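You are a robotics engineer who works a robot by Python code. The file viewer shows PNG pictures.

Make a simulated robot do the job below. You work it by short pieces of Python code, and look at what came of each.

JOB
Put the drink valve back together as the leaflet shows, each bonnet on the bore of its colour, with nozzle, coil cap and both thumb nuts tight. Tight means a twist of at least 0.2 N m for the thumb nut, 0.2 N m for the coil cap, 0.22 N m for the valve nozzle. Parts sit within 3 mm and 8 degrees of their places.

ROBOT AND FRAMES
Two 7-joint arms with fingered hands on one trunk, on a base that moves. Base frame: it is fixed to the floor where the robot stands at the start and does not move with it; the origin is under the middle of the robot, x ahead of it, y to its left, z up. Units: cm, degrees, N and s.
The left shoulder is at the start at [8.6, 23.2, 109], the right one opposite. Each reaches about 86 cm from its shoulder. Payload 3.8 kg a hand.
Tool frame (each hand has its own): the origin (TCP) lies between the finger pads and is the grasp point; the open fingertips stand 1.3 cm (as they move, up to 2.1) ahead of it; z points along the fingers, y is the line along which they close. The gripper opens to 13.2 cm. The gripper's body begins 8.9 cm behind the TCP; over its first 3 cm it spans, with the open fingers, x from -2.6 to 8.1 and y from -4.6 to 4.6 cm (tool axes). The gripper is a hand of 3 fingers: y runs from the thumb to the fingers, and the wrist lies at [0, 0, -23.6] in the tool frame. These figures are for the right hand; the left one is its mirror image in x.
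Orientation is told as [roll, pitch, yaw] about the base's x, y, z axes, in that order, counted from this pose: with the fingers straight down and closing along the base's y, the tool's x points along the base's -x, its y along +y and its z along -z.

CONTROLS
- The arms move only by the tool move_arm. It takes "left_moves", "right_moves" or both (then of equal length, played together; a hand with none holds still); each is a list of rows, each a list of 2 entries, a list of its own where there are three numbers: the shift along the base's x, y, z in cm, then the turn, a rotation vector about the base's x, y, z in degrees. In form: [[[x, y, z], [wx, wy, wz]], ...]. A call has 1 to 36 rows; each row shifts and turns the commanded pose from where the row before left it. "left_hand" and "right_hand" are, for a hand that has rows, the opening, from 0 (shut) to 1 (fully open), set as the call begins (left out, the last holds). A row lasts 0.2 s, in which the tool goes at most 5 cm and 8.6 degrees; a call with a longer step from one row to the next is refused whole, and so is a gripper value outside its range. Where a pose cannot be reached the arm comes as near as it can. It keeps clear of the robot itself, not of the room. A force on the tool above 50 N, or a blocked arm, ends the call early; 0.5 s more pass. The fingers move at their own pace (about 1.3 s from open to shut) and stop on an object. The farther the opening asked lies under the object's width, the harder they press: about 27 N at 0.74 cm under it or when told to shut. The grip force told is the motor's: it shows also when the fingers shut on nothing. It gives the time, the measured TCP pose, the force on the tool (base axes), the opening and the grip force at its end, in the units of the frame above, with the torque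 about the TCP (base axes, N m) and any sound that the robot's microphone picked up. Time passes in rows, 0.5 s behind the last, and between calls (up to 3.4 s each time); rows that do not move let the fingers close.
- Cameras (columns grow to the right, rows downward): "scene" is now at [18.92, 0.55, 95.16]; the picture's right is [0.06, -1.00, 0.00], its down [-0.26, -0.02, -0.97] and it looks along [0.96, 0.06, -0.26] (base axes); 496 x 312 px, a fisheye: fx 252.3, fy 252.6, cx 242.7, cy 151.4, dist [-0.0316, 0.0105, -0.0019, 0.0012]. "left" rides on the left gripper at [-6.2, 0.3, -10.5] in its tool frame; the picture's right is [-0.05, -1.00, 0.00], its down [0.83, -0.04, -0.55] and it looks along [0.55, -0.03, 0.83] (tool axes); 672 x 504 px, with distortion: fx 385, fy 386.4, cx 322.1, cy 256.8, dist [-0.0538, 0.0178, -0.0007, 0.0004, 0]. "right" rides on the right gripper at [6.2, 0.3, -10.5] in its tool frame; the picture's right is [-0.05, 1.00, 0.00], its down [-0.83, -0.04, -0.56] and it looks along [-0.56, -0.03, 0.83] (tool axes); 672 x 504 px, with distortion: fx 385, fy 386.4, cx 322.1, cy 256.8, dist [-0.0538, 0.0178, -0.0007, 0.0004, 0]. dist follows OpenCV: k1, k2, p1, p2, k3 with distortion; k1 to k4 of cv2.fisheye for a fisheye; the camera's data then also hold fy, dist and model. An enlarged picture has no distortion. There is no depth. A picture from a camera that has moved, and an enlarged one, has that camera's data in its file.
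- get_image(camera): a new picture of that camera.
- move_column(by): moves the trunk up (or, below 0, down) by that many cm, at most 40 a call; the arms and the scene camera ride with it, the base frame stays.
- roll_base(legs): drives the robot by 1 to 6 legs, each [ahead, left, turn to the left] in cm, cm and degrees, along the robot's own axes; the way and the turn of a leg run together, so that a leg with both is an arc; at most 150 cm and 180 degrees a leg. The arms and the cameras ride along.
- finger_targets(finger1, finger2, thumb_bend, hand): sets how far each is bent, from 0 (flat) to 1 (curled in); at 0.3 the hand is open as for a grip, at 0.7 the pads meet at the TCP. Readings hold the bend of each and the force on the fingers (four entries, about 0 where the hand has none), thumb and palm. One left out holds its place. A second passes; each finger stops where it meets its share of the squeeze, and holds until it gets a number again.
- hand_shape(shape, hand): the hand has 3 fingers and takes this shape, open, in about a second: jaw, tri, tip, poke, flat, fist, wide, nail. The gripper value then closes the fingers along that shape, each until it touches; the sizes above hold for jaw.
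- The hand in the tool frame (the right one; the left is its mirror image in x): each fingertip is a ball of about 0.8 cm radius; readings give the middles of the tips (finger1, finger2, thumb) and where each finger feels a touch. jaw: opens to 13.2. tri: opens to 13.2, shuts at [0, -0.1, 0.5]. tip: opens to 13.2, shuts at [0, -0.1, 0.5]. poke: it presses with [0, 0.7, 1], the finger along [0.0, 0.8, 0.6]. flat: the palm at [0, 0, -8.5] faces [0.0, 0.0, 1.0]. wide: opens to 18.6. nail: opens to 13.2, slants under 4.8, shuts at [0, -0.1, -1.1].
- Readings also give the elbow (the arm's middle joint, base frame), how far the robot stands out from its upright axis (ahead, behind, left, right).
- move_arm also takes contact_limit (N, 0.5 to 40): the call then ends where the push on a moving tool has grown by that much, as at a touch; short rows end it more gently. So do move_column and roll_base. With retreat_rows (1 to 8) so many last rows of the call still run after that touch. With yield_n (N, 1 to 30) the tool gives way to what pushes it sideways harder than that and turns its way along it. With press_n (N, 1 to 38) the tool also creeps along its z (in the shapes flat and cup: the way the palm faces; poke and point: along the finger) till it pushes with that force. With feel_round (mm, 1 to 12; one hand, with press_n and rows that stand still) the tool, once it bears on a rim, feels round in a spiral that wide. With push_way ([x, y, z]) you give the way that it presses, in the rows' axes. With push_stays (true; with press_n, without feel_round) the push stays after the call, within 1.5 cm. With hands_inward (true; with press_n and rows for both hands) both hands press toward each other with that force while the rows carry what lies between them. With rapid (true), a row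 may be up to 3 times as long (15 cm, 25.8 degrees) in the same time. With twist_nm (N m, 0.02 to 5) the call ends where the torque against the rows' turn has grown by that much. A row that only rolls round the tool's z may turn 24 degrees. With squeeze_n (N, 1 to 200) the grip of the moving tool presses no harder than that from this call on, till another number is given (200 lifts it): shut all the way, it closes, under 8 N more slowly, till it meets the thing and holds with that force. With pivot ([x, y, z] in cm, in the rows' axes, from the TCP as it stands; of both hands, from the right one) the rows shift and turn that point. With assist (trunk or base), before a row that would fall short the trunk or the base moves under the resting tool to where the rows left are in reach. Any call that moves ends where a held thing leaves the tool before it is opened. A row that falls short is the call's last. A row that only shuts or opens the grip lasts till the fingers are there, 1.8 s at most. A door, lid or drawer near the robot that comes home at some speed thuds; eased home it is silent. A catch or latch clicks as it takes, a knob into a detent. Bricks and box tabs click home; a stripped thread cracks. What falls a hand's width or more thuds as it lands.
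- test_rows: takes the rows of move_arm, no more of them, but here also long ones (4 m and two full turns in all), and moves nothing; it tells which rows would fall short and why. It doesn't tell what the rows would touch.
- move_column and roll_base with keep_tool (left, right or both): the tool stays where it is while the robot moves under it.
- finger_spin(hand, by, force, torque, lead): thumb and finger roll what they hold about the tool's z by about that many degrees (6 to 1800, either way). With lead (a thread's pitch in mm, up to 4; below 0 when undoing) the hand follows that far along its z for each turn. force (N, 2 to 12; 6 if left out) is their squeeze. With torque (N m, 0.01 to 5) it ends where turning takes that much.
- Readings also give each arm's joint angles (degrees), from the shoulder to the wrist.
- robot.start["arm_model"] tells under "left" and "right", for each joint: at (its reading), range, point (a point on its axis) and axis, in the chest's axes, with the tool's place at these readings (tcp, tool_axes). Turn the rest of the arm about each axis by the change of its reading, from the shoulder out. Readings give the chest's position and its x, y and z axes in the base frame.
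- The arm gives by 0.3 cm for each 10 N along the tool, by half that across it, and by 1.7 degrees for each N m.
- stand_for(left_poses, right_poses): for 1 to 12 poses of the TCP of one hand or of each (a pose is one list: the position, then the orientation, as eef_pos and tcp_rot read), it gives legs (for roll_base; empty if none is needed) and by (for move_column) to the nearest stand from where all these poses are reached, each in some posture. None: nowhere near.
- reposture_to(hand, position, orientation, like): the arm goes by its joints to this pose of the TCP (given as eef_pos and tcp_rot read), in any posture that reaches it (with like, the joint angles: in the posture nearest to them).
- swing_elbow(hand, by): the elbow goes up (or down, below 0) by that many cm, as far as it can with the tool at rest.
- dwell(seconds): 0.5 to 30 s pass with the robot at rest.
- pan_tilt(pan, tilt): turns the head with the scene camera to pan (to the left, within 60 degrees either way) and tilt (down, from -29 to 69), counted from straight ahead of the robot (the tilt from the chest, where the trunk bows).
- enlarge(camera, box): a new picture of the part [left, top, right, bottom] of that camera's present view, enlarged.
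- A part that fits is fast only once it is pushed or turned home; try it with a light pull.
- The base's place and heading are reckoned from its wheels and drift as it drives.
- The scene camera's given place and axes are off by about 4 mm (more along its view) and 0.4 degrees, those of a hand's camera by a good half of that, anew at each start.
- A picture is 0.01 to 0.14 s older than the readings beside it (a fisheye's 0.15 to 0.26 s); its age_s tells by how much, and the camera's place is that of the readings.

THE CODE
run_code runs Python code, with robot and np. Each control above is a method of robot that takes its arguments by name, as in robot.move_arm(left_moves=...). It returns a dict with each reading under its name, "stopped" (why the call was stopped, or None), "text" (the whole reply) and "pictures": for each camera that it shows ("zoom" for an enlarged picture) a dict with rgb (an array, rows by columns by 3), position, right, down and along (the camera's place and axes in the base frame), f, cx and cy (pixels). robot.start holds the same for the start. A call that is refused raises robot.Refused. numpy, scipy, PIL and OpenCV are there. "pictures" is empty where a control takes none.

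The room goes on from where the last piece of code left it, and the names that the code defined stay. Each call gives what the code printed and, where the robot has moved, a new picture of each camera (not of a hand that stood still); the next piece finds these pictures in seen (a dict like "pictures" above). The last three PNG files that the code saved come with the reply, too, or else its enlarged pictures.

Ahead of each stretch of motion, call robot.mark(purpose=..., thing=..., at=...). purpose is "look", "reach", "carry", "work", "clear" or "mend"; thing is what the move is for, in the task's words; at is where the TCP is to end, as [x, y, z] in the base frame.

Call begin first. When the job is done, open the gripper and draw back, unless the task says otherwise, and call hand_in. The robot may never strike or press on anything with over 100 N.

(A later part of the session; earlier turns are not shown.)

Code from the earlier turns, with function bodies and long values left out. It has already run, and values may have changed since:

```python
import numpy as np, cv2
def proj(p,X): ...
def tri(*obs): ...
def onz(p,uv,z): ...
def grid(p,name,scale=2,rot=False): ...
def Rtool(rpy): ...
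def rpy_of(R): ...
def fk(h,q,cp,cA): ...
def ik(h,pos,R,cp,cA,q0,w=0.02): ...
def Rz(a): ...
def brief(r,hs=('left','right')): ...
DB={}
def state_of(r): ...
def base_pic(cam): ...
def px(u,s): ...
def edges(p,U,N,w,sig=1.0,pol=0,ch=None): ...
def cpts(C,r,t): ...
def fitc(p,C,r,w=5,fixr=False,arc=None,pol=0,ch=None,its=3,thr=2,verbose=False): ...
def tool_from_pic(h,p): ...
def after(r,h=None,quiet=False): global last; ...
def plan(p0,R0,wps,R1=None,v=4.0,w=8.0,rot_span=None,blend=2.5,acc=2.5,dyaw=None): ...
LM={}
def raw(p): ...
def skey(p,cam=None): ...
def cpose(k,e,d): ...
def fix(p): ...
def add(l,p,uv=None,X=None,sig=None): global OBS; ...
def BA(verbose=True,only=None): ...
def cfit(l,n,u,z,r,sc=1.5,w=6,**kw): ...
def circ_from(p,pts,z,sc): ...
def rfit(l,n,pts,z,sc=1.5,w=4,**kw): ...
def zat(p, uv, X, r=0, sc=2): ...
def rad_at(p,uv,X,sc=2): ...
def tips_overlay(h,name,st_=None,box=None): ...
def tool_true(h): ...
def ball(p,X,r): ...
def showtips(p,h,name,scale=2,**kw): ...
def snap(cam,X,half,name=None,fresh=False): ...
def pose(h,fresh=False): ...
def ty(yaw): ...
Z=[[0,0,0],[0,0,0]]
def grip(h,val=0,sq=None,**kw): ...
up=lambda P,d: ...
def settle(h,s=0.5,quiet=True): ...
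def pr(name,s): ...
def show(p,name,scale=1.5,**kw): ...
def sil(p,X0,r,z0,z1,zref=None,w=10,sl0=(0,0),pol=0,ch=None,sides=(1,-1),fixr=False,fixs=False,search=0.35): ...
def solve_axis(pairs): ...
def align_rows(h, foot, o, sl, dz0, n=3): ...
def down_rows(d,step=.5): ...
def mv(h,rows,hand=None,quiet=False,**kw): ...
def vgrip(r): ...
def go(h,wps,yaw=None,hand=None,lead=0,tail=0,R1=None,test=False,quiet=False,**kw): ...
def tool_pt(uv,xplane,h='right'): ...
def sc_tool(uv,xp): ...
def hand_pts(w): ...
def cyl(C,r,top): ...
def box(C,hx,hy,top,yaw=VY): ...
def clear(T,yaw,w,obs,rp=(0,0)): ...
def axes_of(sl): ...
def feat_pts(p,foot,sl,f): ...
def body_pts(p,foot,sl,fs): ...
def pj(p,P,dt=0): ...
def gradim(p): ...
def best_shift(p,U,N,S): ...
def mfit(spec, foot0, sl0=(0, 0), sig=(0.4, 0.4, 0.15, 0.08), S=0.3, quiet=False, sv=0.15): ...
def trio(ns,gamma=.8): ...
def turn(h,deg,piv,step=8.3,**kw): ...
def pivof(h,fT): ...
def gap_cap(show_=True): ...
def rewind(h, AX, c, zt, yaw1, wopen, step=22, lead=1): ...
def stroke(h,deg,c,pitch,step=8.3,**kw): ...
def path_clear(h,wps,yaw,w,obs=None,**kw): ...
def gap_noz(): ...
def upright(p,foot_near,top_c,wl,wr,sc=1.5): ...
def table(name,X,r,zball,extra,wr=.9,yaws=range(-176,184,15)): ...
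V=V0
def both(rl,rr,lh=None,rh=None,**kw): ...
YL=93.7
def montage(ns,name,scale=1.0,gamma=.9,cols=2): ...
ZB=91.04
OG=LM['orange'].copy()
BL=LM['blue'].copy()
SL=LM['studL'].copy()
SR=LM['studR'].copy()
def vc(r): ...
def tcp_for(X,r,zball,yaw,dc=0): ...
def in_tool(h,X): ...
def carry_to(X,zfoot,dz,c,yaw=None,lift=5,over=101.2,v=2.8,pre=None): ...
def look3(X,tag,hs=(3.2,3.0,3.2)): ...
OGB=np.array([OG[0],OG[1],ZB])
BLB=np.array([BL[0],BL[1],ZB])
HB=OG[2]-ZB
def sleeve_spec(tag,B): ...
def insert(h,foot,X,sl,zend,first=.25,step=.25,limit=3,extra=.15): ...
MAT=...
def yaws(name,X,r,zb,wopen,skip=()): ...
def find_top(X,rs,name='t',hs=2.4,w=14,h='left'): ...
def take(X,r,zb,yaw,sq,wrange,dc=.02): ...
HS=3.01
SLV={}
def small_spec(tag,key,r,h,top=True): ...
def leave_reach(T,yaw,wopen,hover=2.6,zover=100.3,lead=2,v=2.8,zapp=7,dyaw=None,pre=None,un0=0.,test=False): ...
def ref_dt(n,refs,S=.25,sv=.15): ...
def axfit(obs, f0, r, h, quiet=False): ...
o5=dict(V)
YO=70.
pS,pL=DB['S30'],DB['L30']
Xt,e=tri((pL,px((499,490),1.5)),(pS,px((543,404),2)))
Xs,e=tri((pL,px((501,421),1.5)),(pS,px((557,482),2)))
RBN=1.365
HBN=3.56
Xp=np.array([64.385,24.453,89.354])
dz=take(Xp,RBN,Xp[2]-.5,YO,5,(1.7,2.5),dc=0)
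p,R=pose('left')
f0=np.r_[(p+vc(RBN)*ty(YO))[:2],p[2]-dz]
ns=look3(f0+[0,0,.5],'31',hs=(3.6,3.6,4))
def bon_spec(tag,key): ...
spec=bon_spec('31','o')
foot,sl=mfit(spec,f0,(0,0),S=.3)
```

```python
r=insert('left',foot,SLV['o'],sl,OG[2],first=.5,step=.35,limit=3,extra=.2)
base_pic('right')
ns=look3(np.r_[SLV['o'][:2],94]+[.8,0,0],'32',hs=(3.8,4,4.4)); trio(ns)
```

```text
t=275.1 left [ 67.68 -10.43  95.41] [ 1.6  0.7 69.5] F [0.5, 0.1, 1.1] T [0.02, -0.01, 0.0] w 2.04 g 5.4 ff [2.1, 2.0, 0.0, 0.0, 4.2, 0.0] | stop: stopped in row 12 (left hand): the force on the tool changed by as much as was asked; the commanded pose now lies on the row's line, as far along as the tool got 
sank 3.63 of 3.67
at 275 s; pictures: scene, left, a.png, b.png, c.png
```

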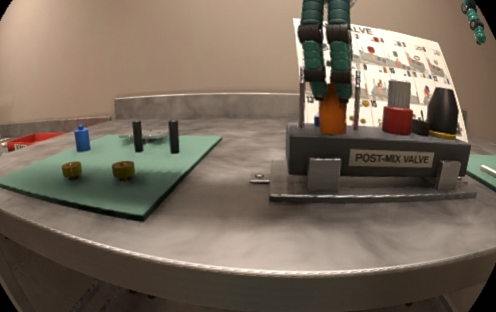

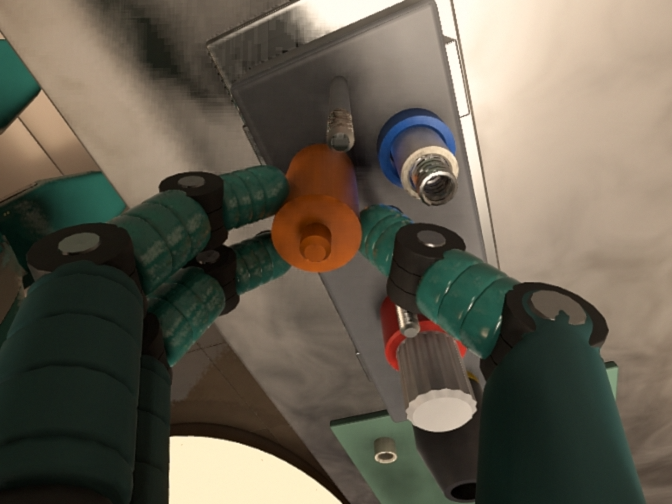

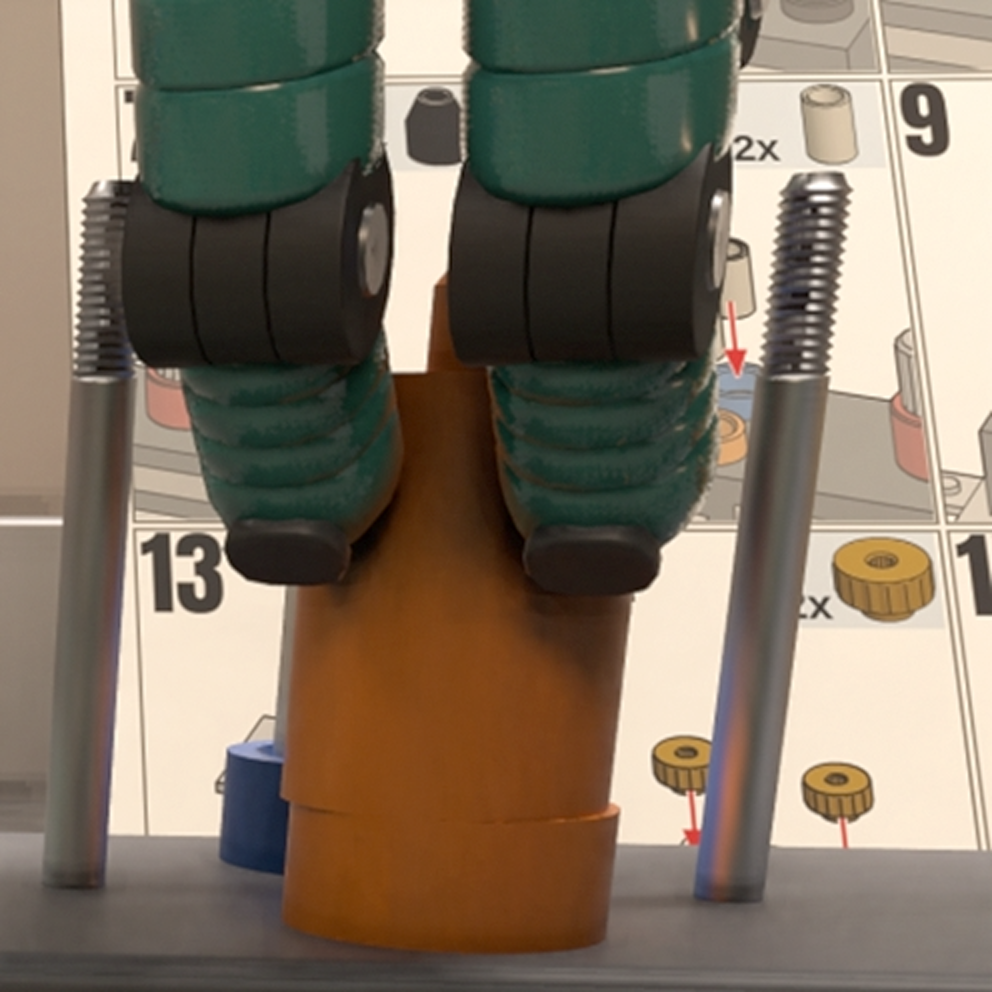

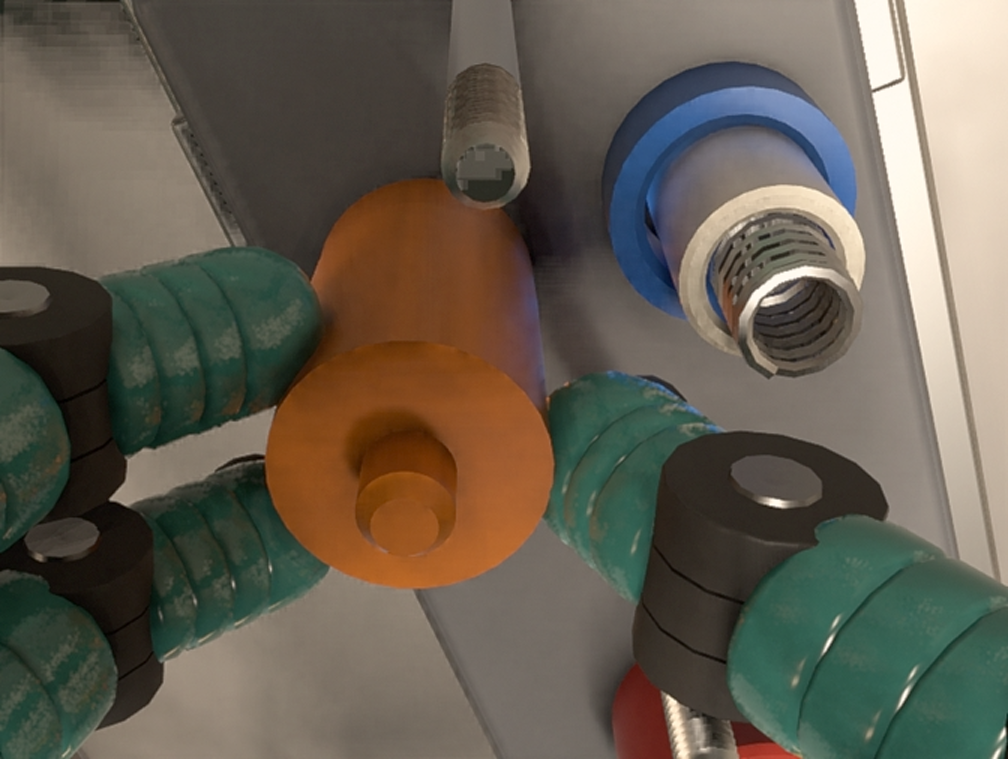

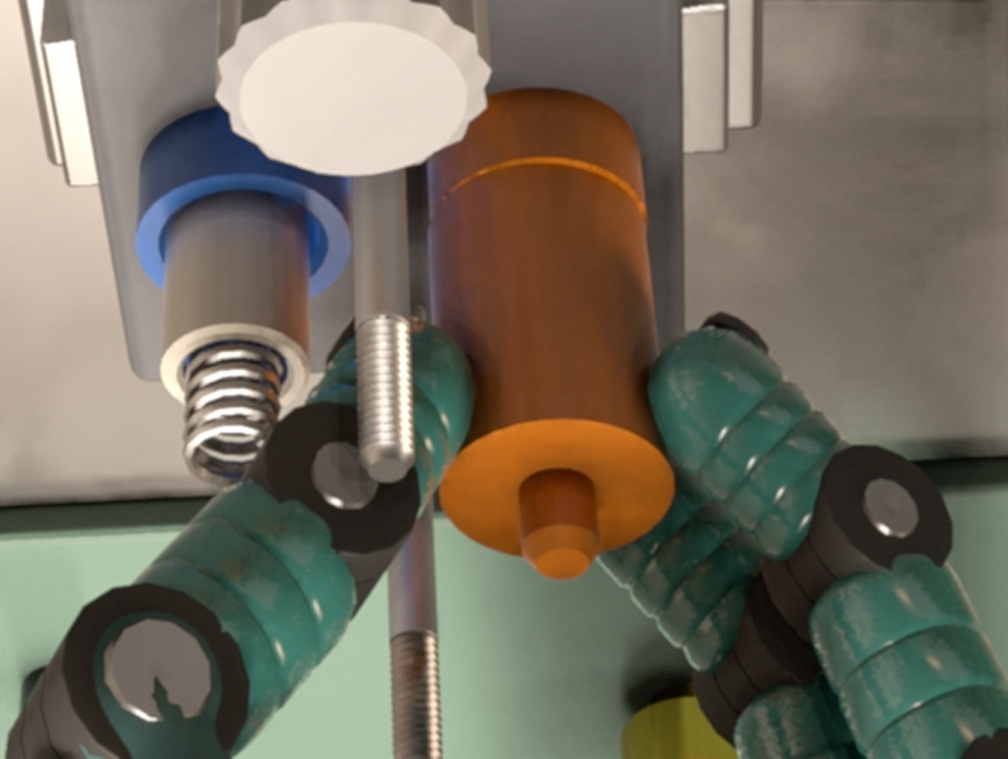

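```python
robot.mark(purpose='work',thing='press the orange bonnet home',at=[67.68,-10.48,95.35])
r=mv('left',[[[0,-.05,-.0],[0,0,0]],[[0,0,-.16],[0,0,0]],[[0,0,-.16],[0,0,0]],Z],squeeze_n=8)
ns=look3(np.r_[SLV['o'][:2],94]+[.8,0,0],'33',hs=(3.8,4,4.4)); show(DB['S33'],'a.png',2,gamma=.8);
```

```text
t=276.0 left [ 67.76 -10.49  95.23] [ 1.6  0.8 69.5] F [1.0, 0.3, 5.8] T [0.02, -0.01, 0.0] w 2.0 g 8.1 ff [4.2, 4.2, 0.0, 0.0, 8.3, 0.1] | stop: None
at 276 s; pictures: scene, a.png
```

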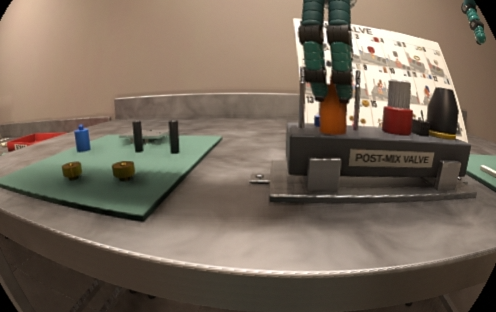

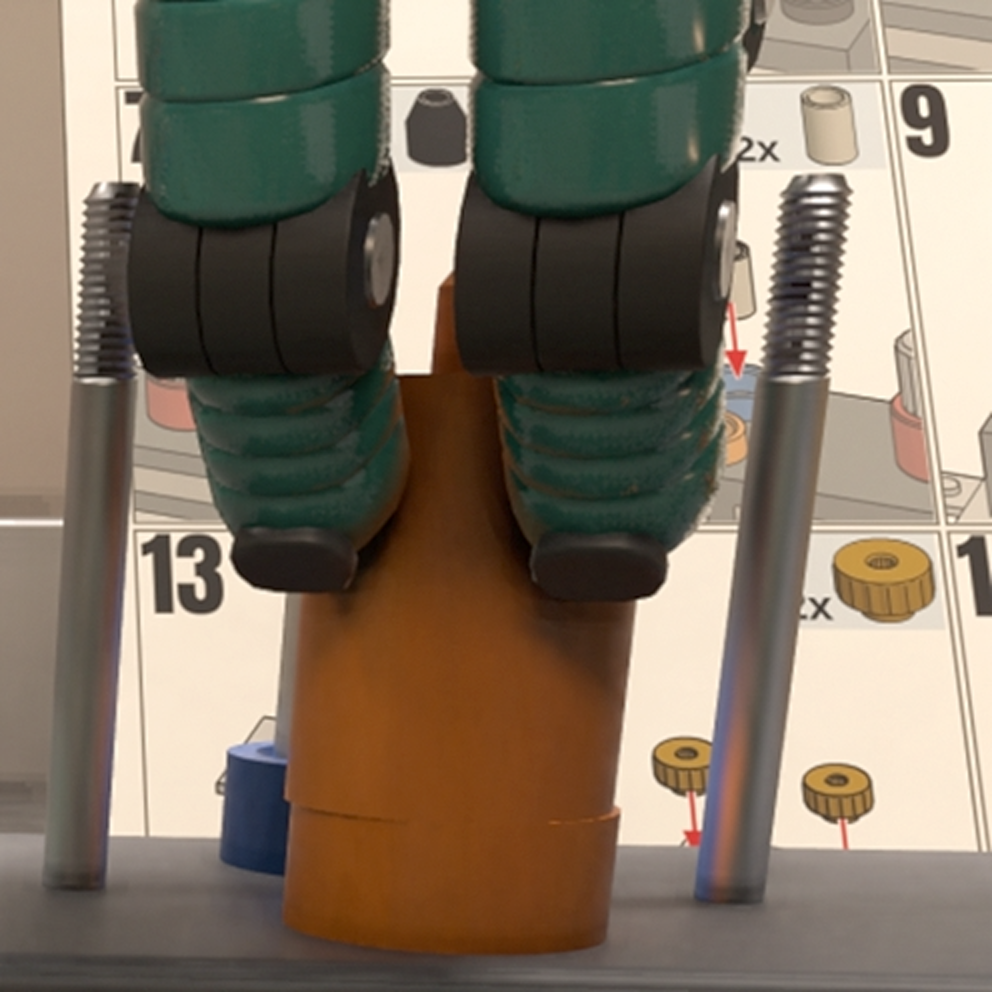

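```python
X=np.array([73.12,28.16,89.35])
yaws('bbon',X,RBN,X[2]-.4,3.1,skip=('bpin',))
T=tcp_for(X,RBN,X[2]-.4,94)
robot.mark(purpose='reach',thing='blue bonnet',at=T.round(1).tolist())
r=leave_reach(T,94,3.05,zapp=7.,hover=2.9,zover=100.5)
base_pic('right')
snap('right',np.r_[SLV['o'][:2],93.5]+[1.8,0,0],4,'R34'); show(DB['R34'],'b.png',1.5,gamma=.8)
pL=snap('left',X-[0,0,.8],3,'L34'); pS=snap('scene',X-[0,0,.6],4,'S34')
f=find_top(X,[(0,RBN,None),(.95,.303,None)],hs=3)
show(DB['t'],'a.png',1.5,gamma=.8);
```

```text
bbon -86:4.0 -71:4.5 -56:4.9 -41:5.5 -26:6.1 -11:5.9 4:5.3 19:4.7 34:4.2 49:4.0 64:4.0 79:4.3 94:4.7 109:5.3 124:6.0 139:6.0 154:5.4 169:4.9
t=280.8 left [73.39 28.1  92.47] [ 0.2  0.  94.1] F [-0.2, -0.6, 0.0] T [0.0, 0.0, 0.02] w 3.05 g 0.1 ff [0.0, 0.0, 0.0, 0.0, 0.0, 0.0] | stop: None 
foot [73.102 27.944 89.35 ] +- [0. 0. 0.] tilt [-0.  0.] +- [0. 0.]
 q [('t', 'part', 1.0)] dcam [[0.0, 0.0, 0.0]]
moved [-0.02 -0.22 -0.  ]
at 281 s; pictures: scene, left, b.png, a.png
```

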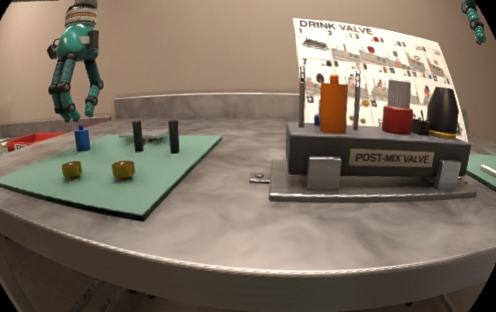

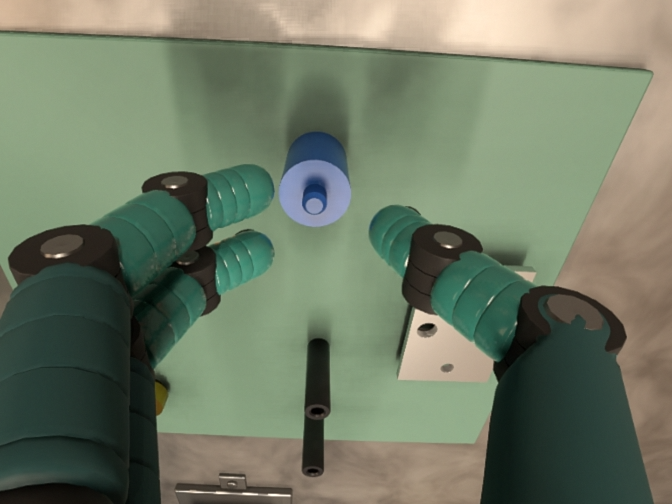

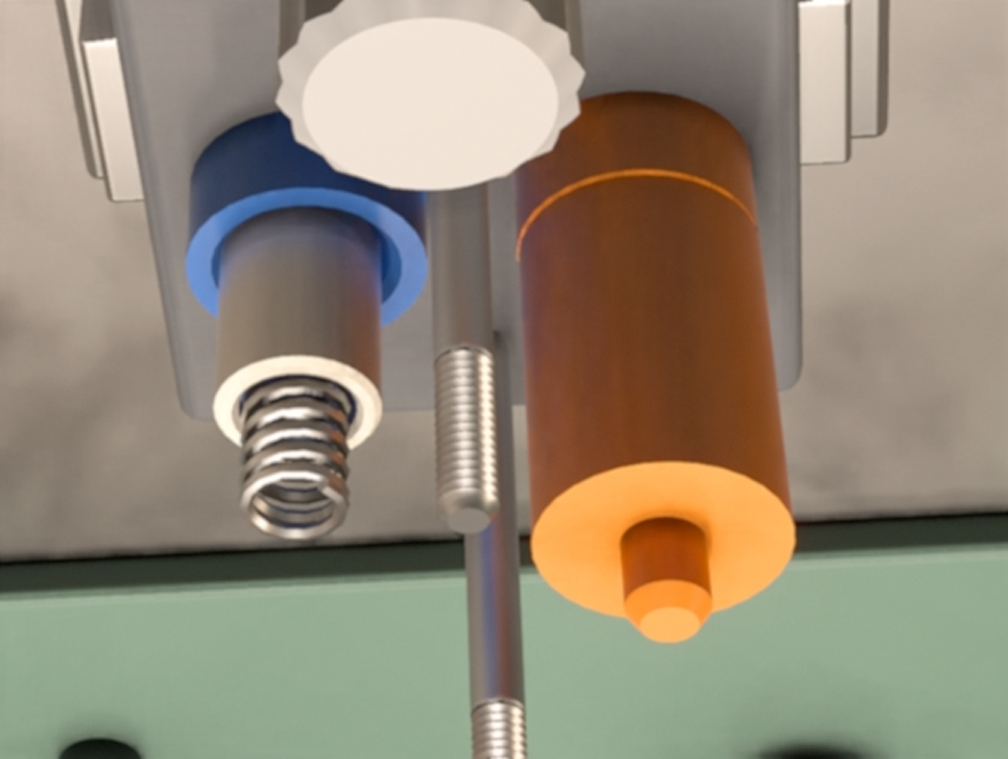

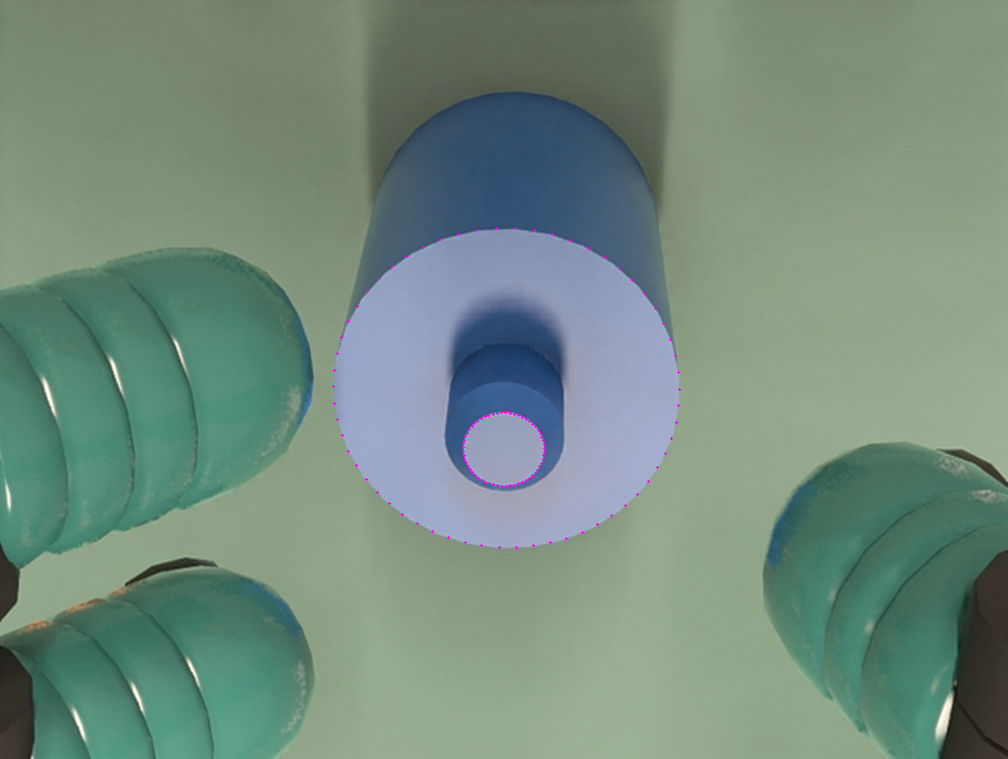

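```python
snap('left',LM['spacerB']-np.array([0,0,1]),3,'L34sb'); snap('left',LM['spacerA']-np.array([0,0,1]),3,'L34sa')
Xp=f.copy()
dz=take(Xp,RBN,Xp[2]-.38,94,5,(1.7,2.5),dc=0); print(dz)
MAT.pop('bbon'); MAT.pop('bpin')
robot.mark(purpose='carry',thing='blue bonnet onto the blue bore',at=[71.6,-10.1,96.8])
SLV['b']=np.array([71.44,-10.12,SLV['b'][2]])
r=carry_to(SLV['b'],95.6,dz,vc(RBN),yaw=YL,lift=8.5,over=102.4)
p,R=pose('left'); f0=np.r_[(p+vc(RBN)*ty(YL))[:2],p[2]-dz]
ns=look3(f0+[0,0,.5],'35',hs=(3.6,3.6,4)); trio(ns)
```

```text
t=282.8 left [73.25 28.01 89.3 ] [-0.2 -0.  94. ] F [0.6, 0.3, -0.5] T [-0.01, 0.01, 0.0] w 3.05 g 0.1 ff [0.1, 0.0, 0.1, 0.1, 0.1, 0.0] | stop: None 
t=284.0 left [73.26 28.   89.33] [-0.2 -0.  94. ] F [1.0, -0.3, -0.2] T [-0.02, 0.03, 0.01] w 1.95 g 5.6 ff [1.8, 2.0, 0.1, 0.1, 4.0, 0.0] | stop: None 
  tips [[-1.13, 1.83, 0.49], [1.22, 1.71, 0.44], [0.04, -1.92, 0.46]] [('left_touch', [[-0.8, 1.21, 0.36], [0.85, 1.17, 0.51], [-0.04, -1.15, 0.31]])]
3.5556731202466665
t=288.7 left [ 71.69 -10.06  99.25] [ 0.1 -0.2 93.6] F [0.1, 0.2, -0.4] T [0.01, 0.02, 0.01] w 1.82 g 4.8 ff [2.3, 2.3, 0.0, 0.0, 4.6, 0.1] | stop: None
at 289 s; pictures: scene, left, a.png, b.png, c.png
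```

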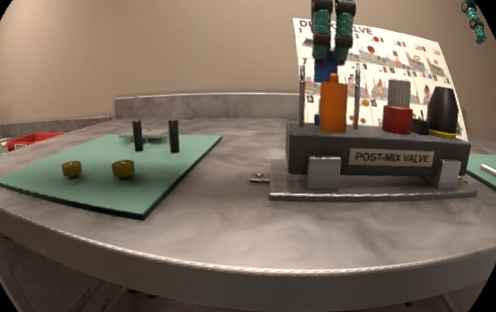

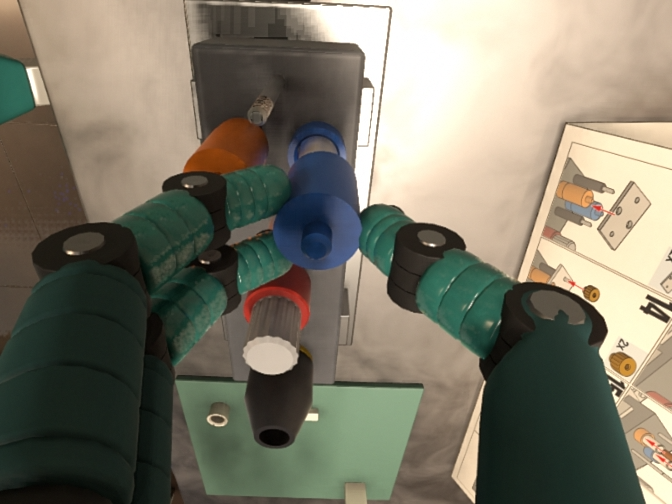

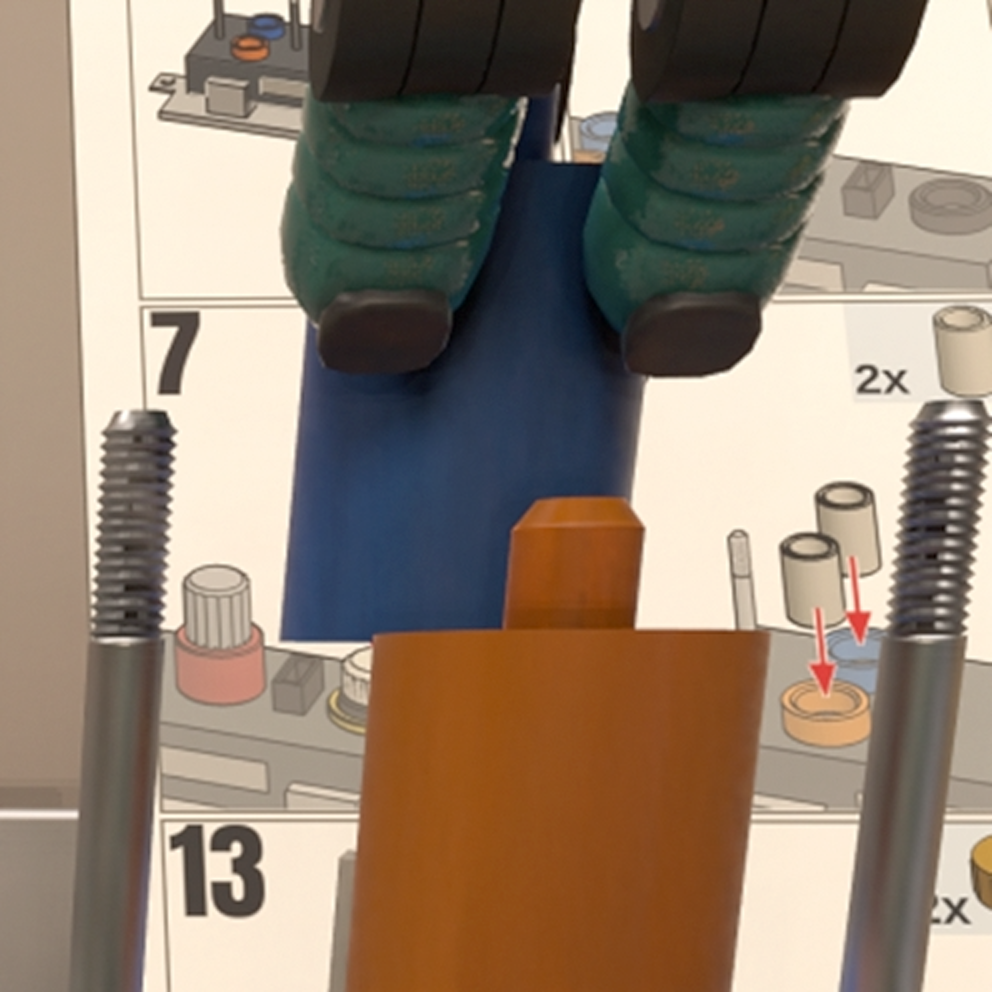

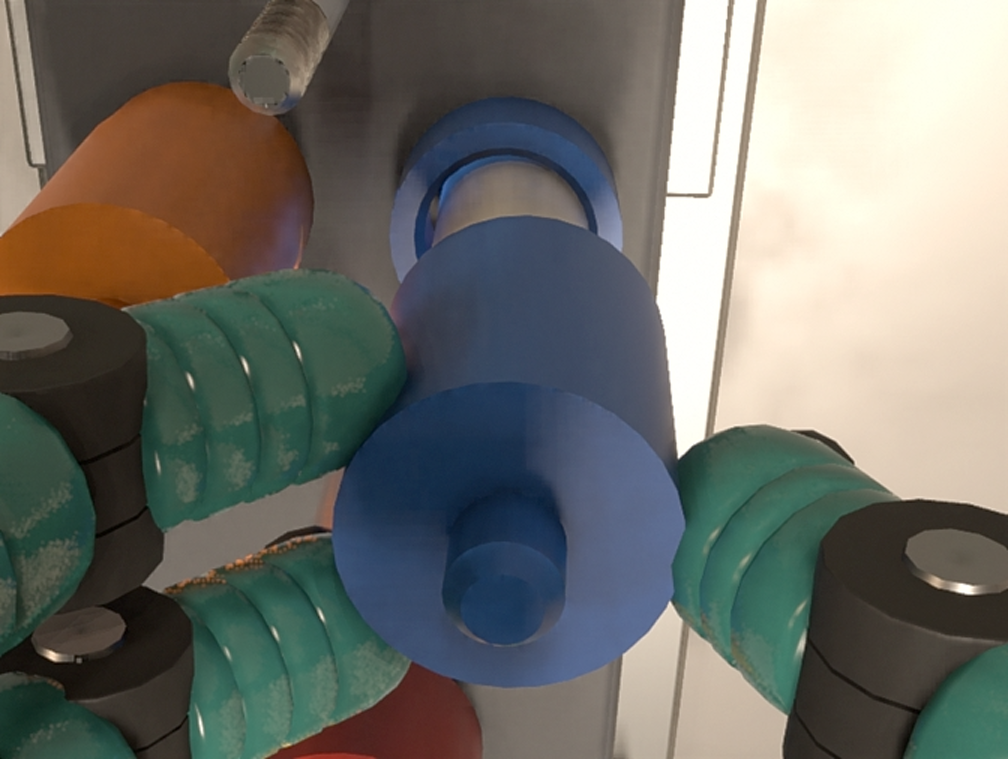

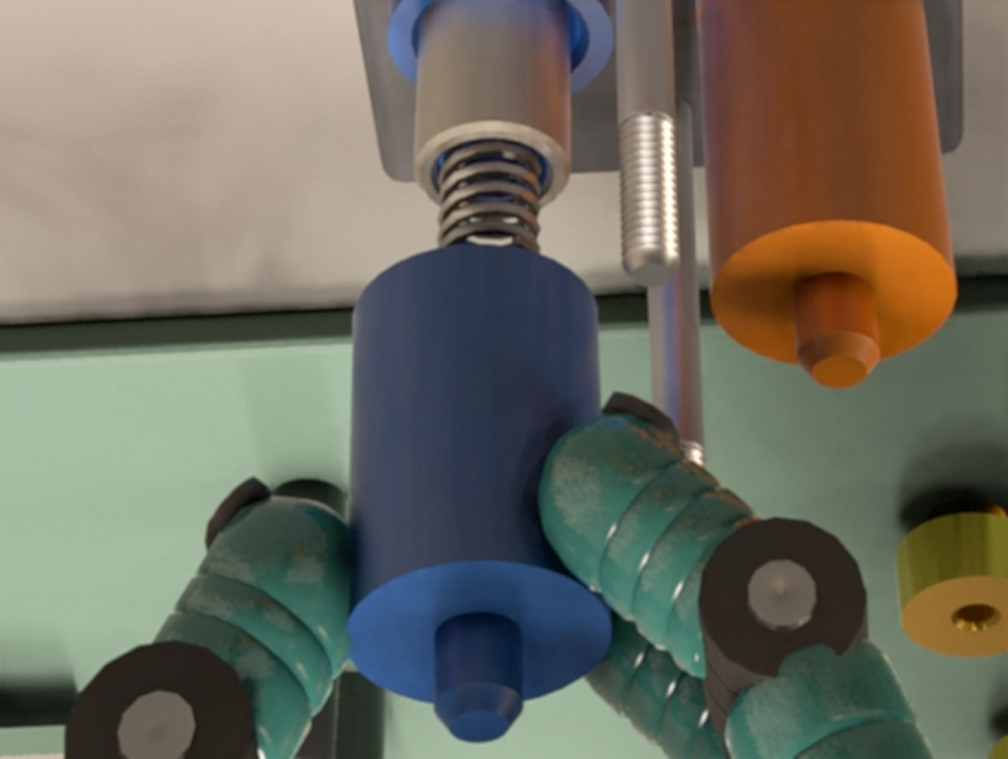

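```python
SLB=np.r_[SL[:2],ZB]; SRB=np.r_[SR[:2],ZB]
studs=[(SLB,[('s',.3,2.2,4.4)]),(SRB,[('s',.3,2.2,4.4)])]
spec=bon_spec('35','b')
spec['S35']={'part':[('s',RBN,.1,1.8,(-1,)),('s',RBN,1.3,1.9,(1,)),('c',0,RBN,[(-80,-35)])],'ref':studs+[(SLV['b'],[('s',.91,1.95,2.85,(-1,))])]}
spec['L35']['ref']=[(BLB,[('c',HB,1.365,[(-100,100)])])]
spec['L35']['part']=[('c',HBN,RBN,[(-60,60),(130,240)]),('c',0,RBN,[(-60,60)]),('s',RBN,.1,2,(-1,))]
spec['R35']['part']=[('s',RBN,.1,1.6,(1,)),('s',RBN,.1,1.1,(-1,)),('c',0,RBN,[(-70,70)]),('c',HBN,RBN,[(-30,70)])]
foot,sl=mfit(spec,f0,(0,0),S=.3); print((foot-SLV['b']).round(3)); trio(ns)
```

```text
foot [71.585 -9.946 95.796] +- [0.01 0.01 0.02] tilt [-1.63 -0.81] +- [0.1 0.1]
 q [('S35', 'part', 0.62), ('S35', 'ref', 0.99), ('L35', 'part', 0.94), ('L35', 'ref', 0.97), ('R35', 'part', 0.74), ('R35', 'ref', 0.87)] dcam [[-0.1, -0.03, 0.03], [-0.04, 0.03, 0.03], [-0.07, 0.05, -0.01]]
[0.145 0.174 4.765]
at 289 s; pictures: a.png, b.png, c.png
```

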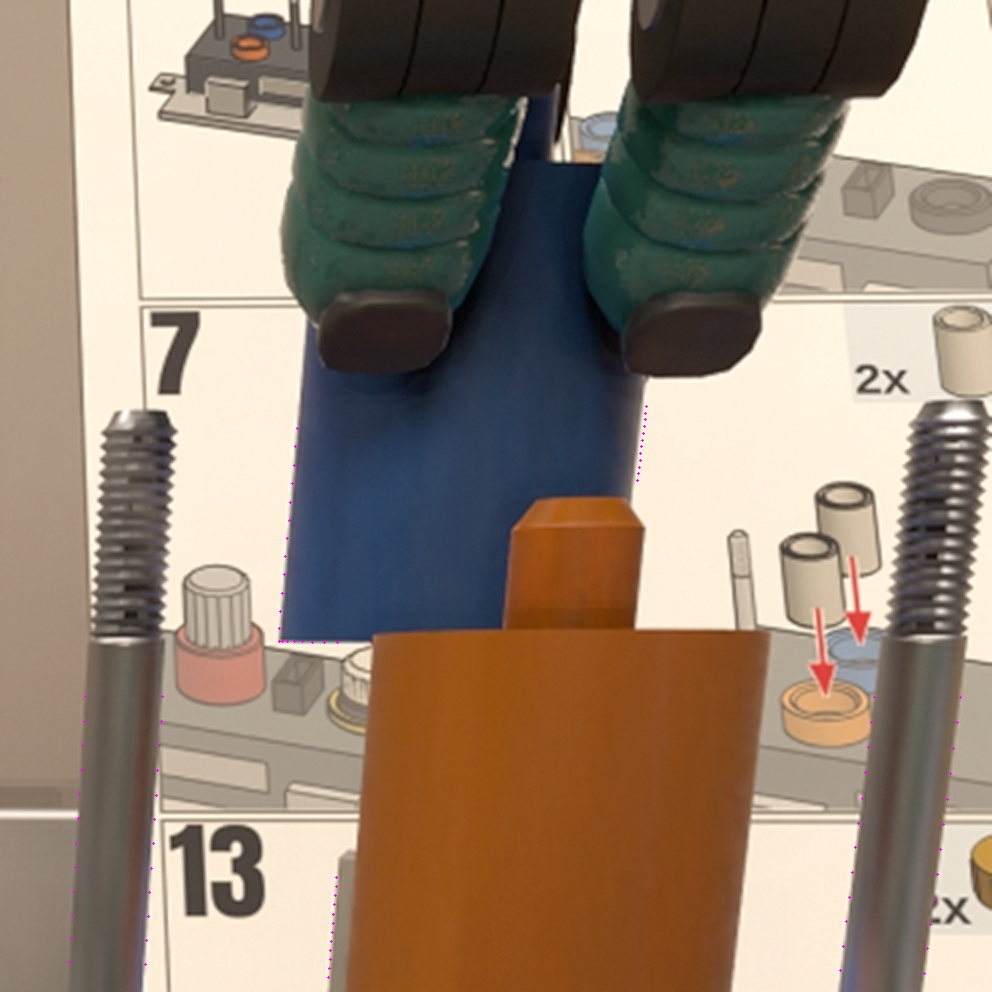

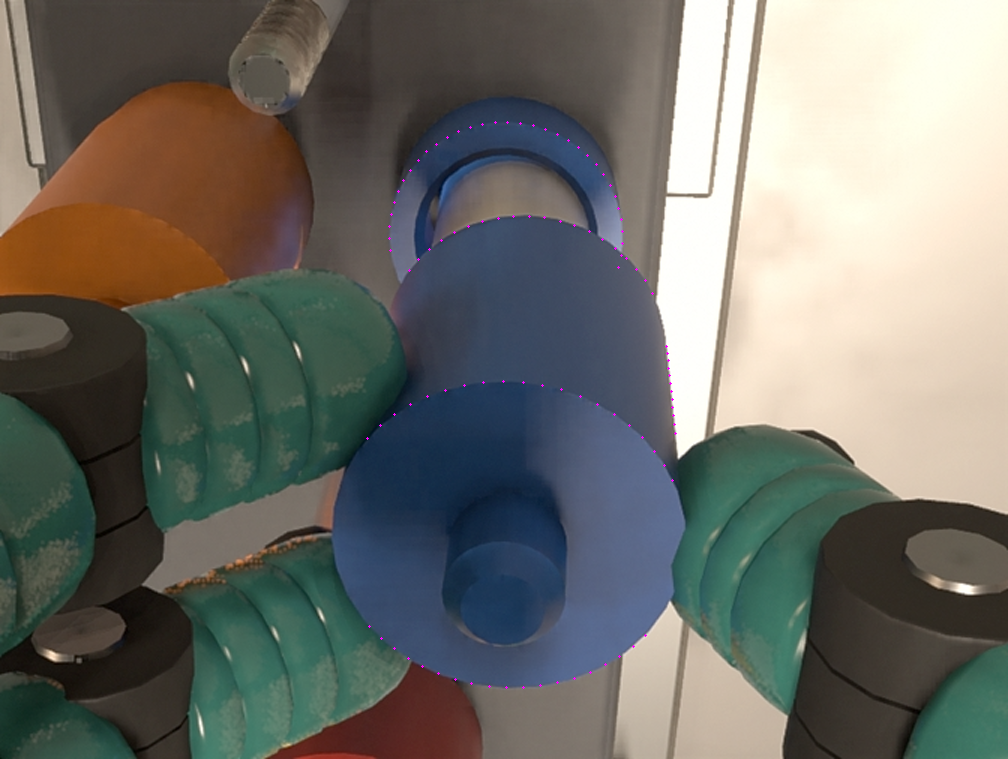

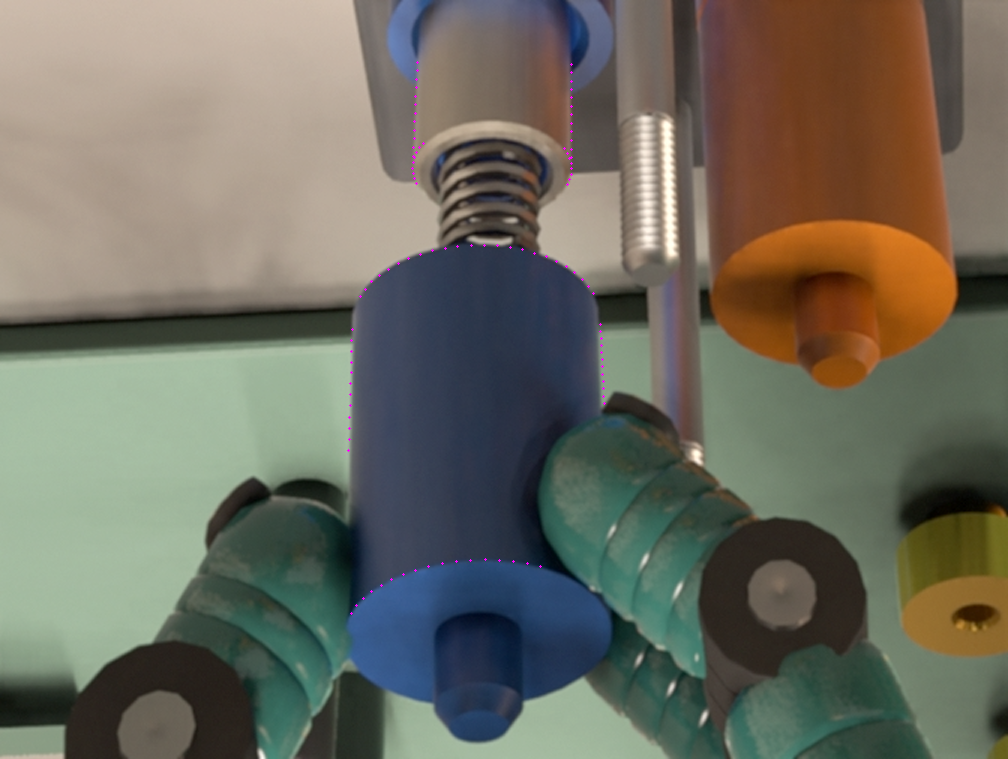

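```python
r=insert('left',foot+[0,.01,0],np.array([71.41,-10.12,ZB]),sl,93.3,first=.5,step=.35,limit=2.5,extra=0)
base_pic('right')
ns=look3(np.r_[SLV['b'][:2],95]+[-1.5,0,0],'36',hs=(3.8,4,4.4)); trio(ns)
p,R=pose('left'); rp=rpy_of(R); print([clear(p,rp[2],w,o5,rp[:2]) for w in (2,2.6,2.8)])
```

```text
t=290.7 left [ 71.67 -10.19  96.71] [ 1.8  0.5 93.6] F [-0.3, 0.2, 0.7] T [-0.01, -0.01, 0.0] w 1.82 g 4.9 ff [2.2, 2.2, 0.0, 0.0, 4.6, 0.0] | stop: None 
sank 2.54 of 2.5
[(0.44, 'ob'), (0.22, 'ob'), (0.16, 'ob')]
at 291 s; pictures: scene, left, a.png, b.png, c.png
```

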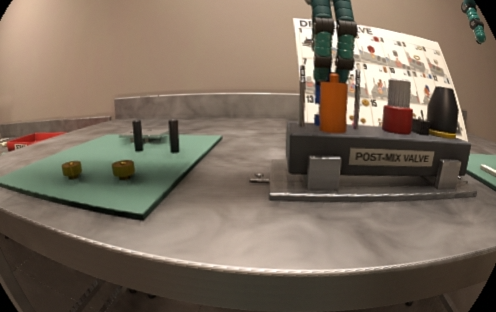

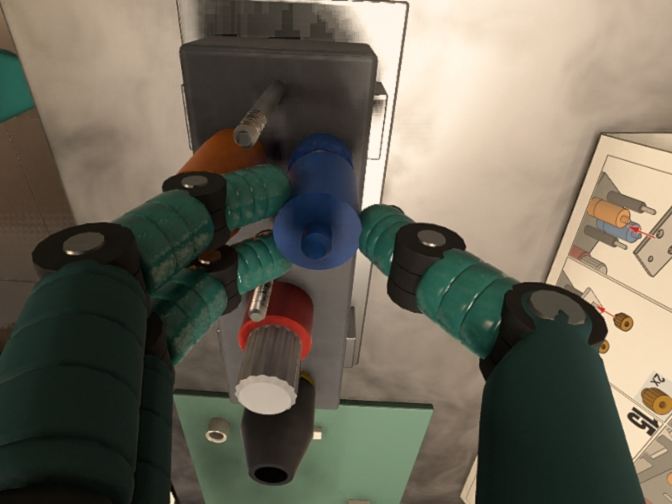

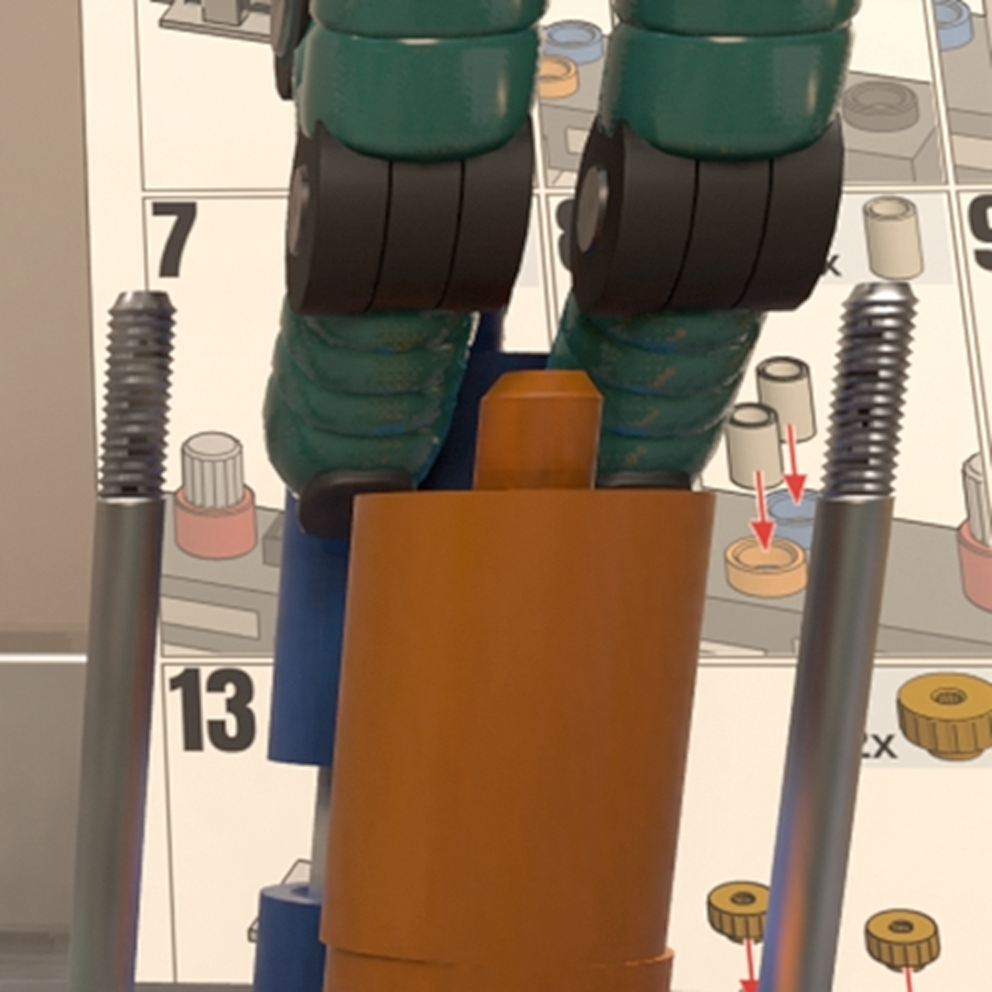

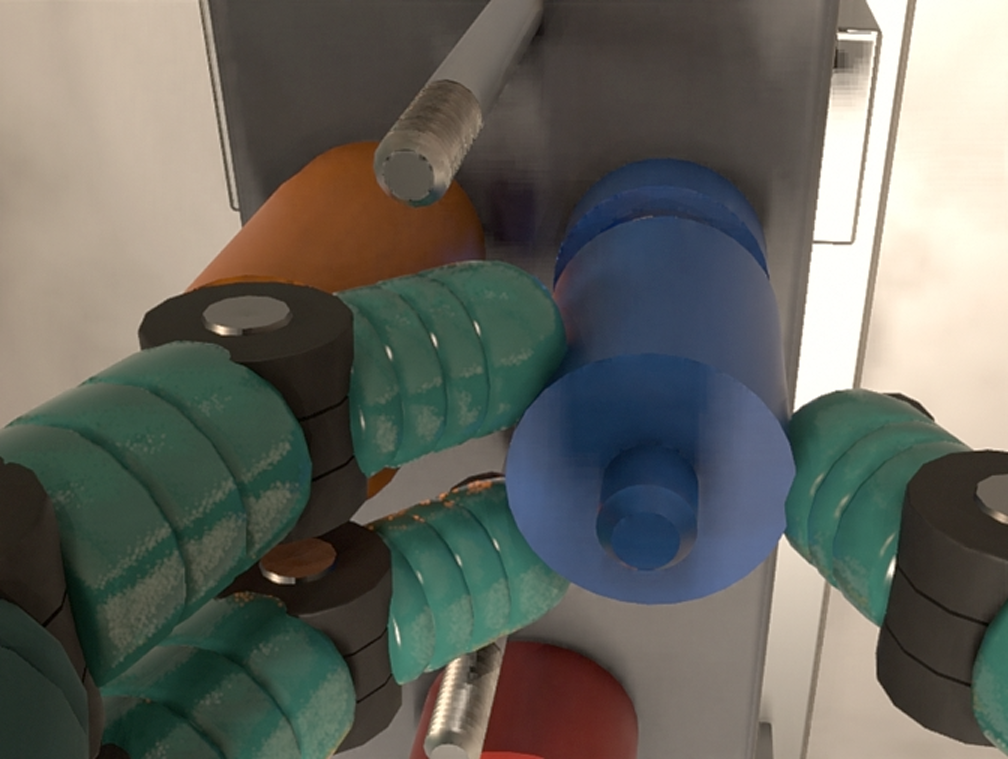

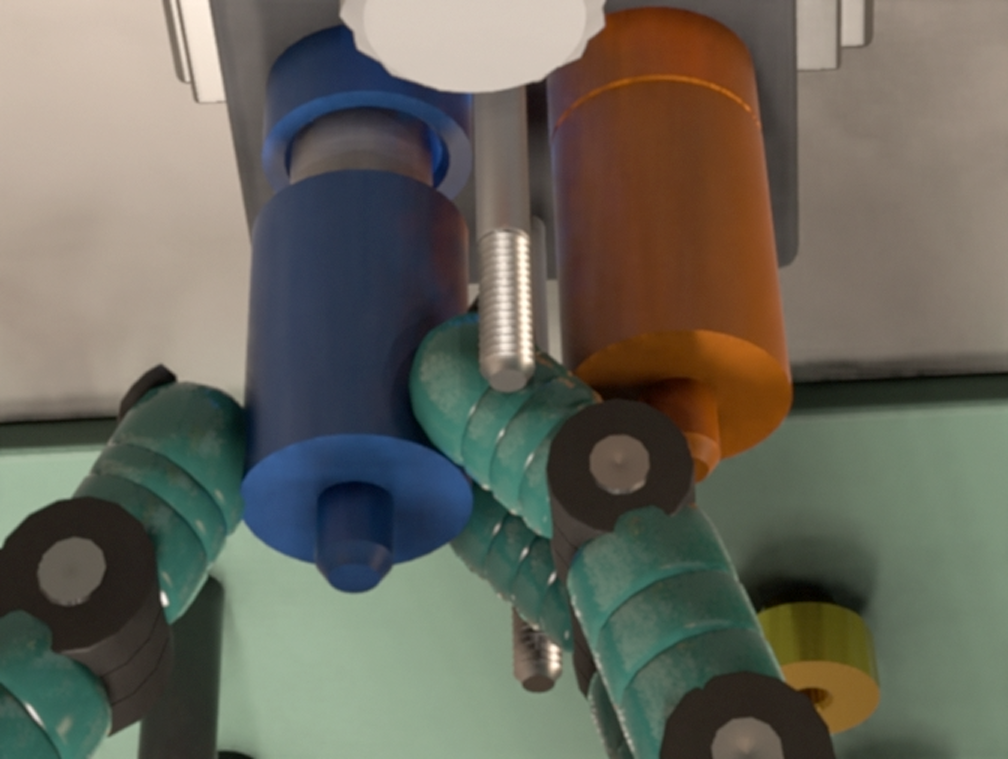

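```python
o6=dict(V); o6.update({'ob':cyl(OG,1.37,95.68),'op':cyl(OG,.455,96.63),'bb':cyl(BL,1.37,95.68),'bp':cyl(BL,.455,96.63)})
print(vgrip(.675),vc(.675))
for nm,S_,skip in (('SL',SL,'studL'),('SR',SR,'studR')):
    oo={k:v for k,v in o6.items() if k!=skip}; out=[]
    for yaw in range(-26,170,15):
        for zb in np.arange(95.3,98.5,.1):
            T=tcp_for(S_,.675,zb,yaw)
            if min(clear(T,yaw,w,oo)[0] for w in (.3,1.7))>=.25: break
        out.append('%d:%.1f'%(yaw,zb))
    print(nm,' '.join(out))
for k in ('spacerA','spacerB'): yaws(k,LM[k],.675,90.05,2.6)
```

```text
(np.float64(0.37211492915008143), np.float64(0.6057701416998371)) 0.36876286035454914
SL -26:97.2 -11:96.9 4:96.6 19:96.9 34:97.2 49:96.9 64:96.7 79:96.4 94:96.7 109:96.9 124:96.9 139:96.4 154:96.6 169:96.9
SR -26:96.7 -11:96.9 4:96.9 19:96.9 34:96.7 49:96.4 64:96.9 79:96.9 94:96.8 109:96.4 124:96.8 139:97.0 154:97.3 169:96.9
spacerA -86:3.8 -71:3.3 -56:2.7 -41:1.9 -26:1.4 -11:1.7 4:1.9 19:1.7 34:1.4 49:1.9 64:2.7 79:3.3 94:3.8 109:4.4 124:3.8 139:2.9 154:2.1 169:1.8
spacerB -86:3.3 -71:3.1 -56:3.0 -41:2.9 -26:2.1 -11:1.8 4:1.7 19:1.8 34:2.1 49:2.9 64:2.9 79:2.7 94:2.6 109:2.7 124:2.7 139:1.9 154:1.4 169:1.7
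at 291 s; pictures: none, as the robot has not moved
```

```python
RSP=.675
X=np.array([75.0,10.2,90.46]); YS=108.
T=tcp_for(X,RSP,X[2]-.45,YS)
robot.mark(purpose='reach',thing='first black spacer',at=T.round(1).tolist())
r=leave_reach(T,YS,2.6,zapp=6.,hover=2.4,zover=100.6,un0=.05)
base_pic('right')
snap('right',np.r_[SLV['o'][:2],93.5]+[1.8,0,0],4,'R37'); show(DB['R37'],'b.png',1.5,gamma=.8)
pL=snap('left',X-[0,0,.8],2.4,'L37'); pS=snap('scene',X-[0,0,1.6],3.5,'S37')
show(pL,'a.png',1.5,gamma=.7); show(pS,'c.png',2,gamma=.7);
```

```text
t=295.0 left [75.23 10.46 92.93] [  0.    0.2 108.1] F [0.1, 0.0, -0.1] T [-0.02, 0.01, 0.03] w 2.64 g 0.1 ff [0.0, 0.0, 0.0, 0.0, 0.0, 0.1] | stop: None
at 295 s; pictures: scene, left, b.png, a.png, c.png
```

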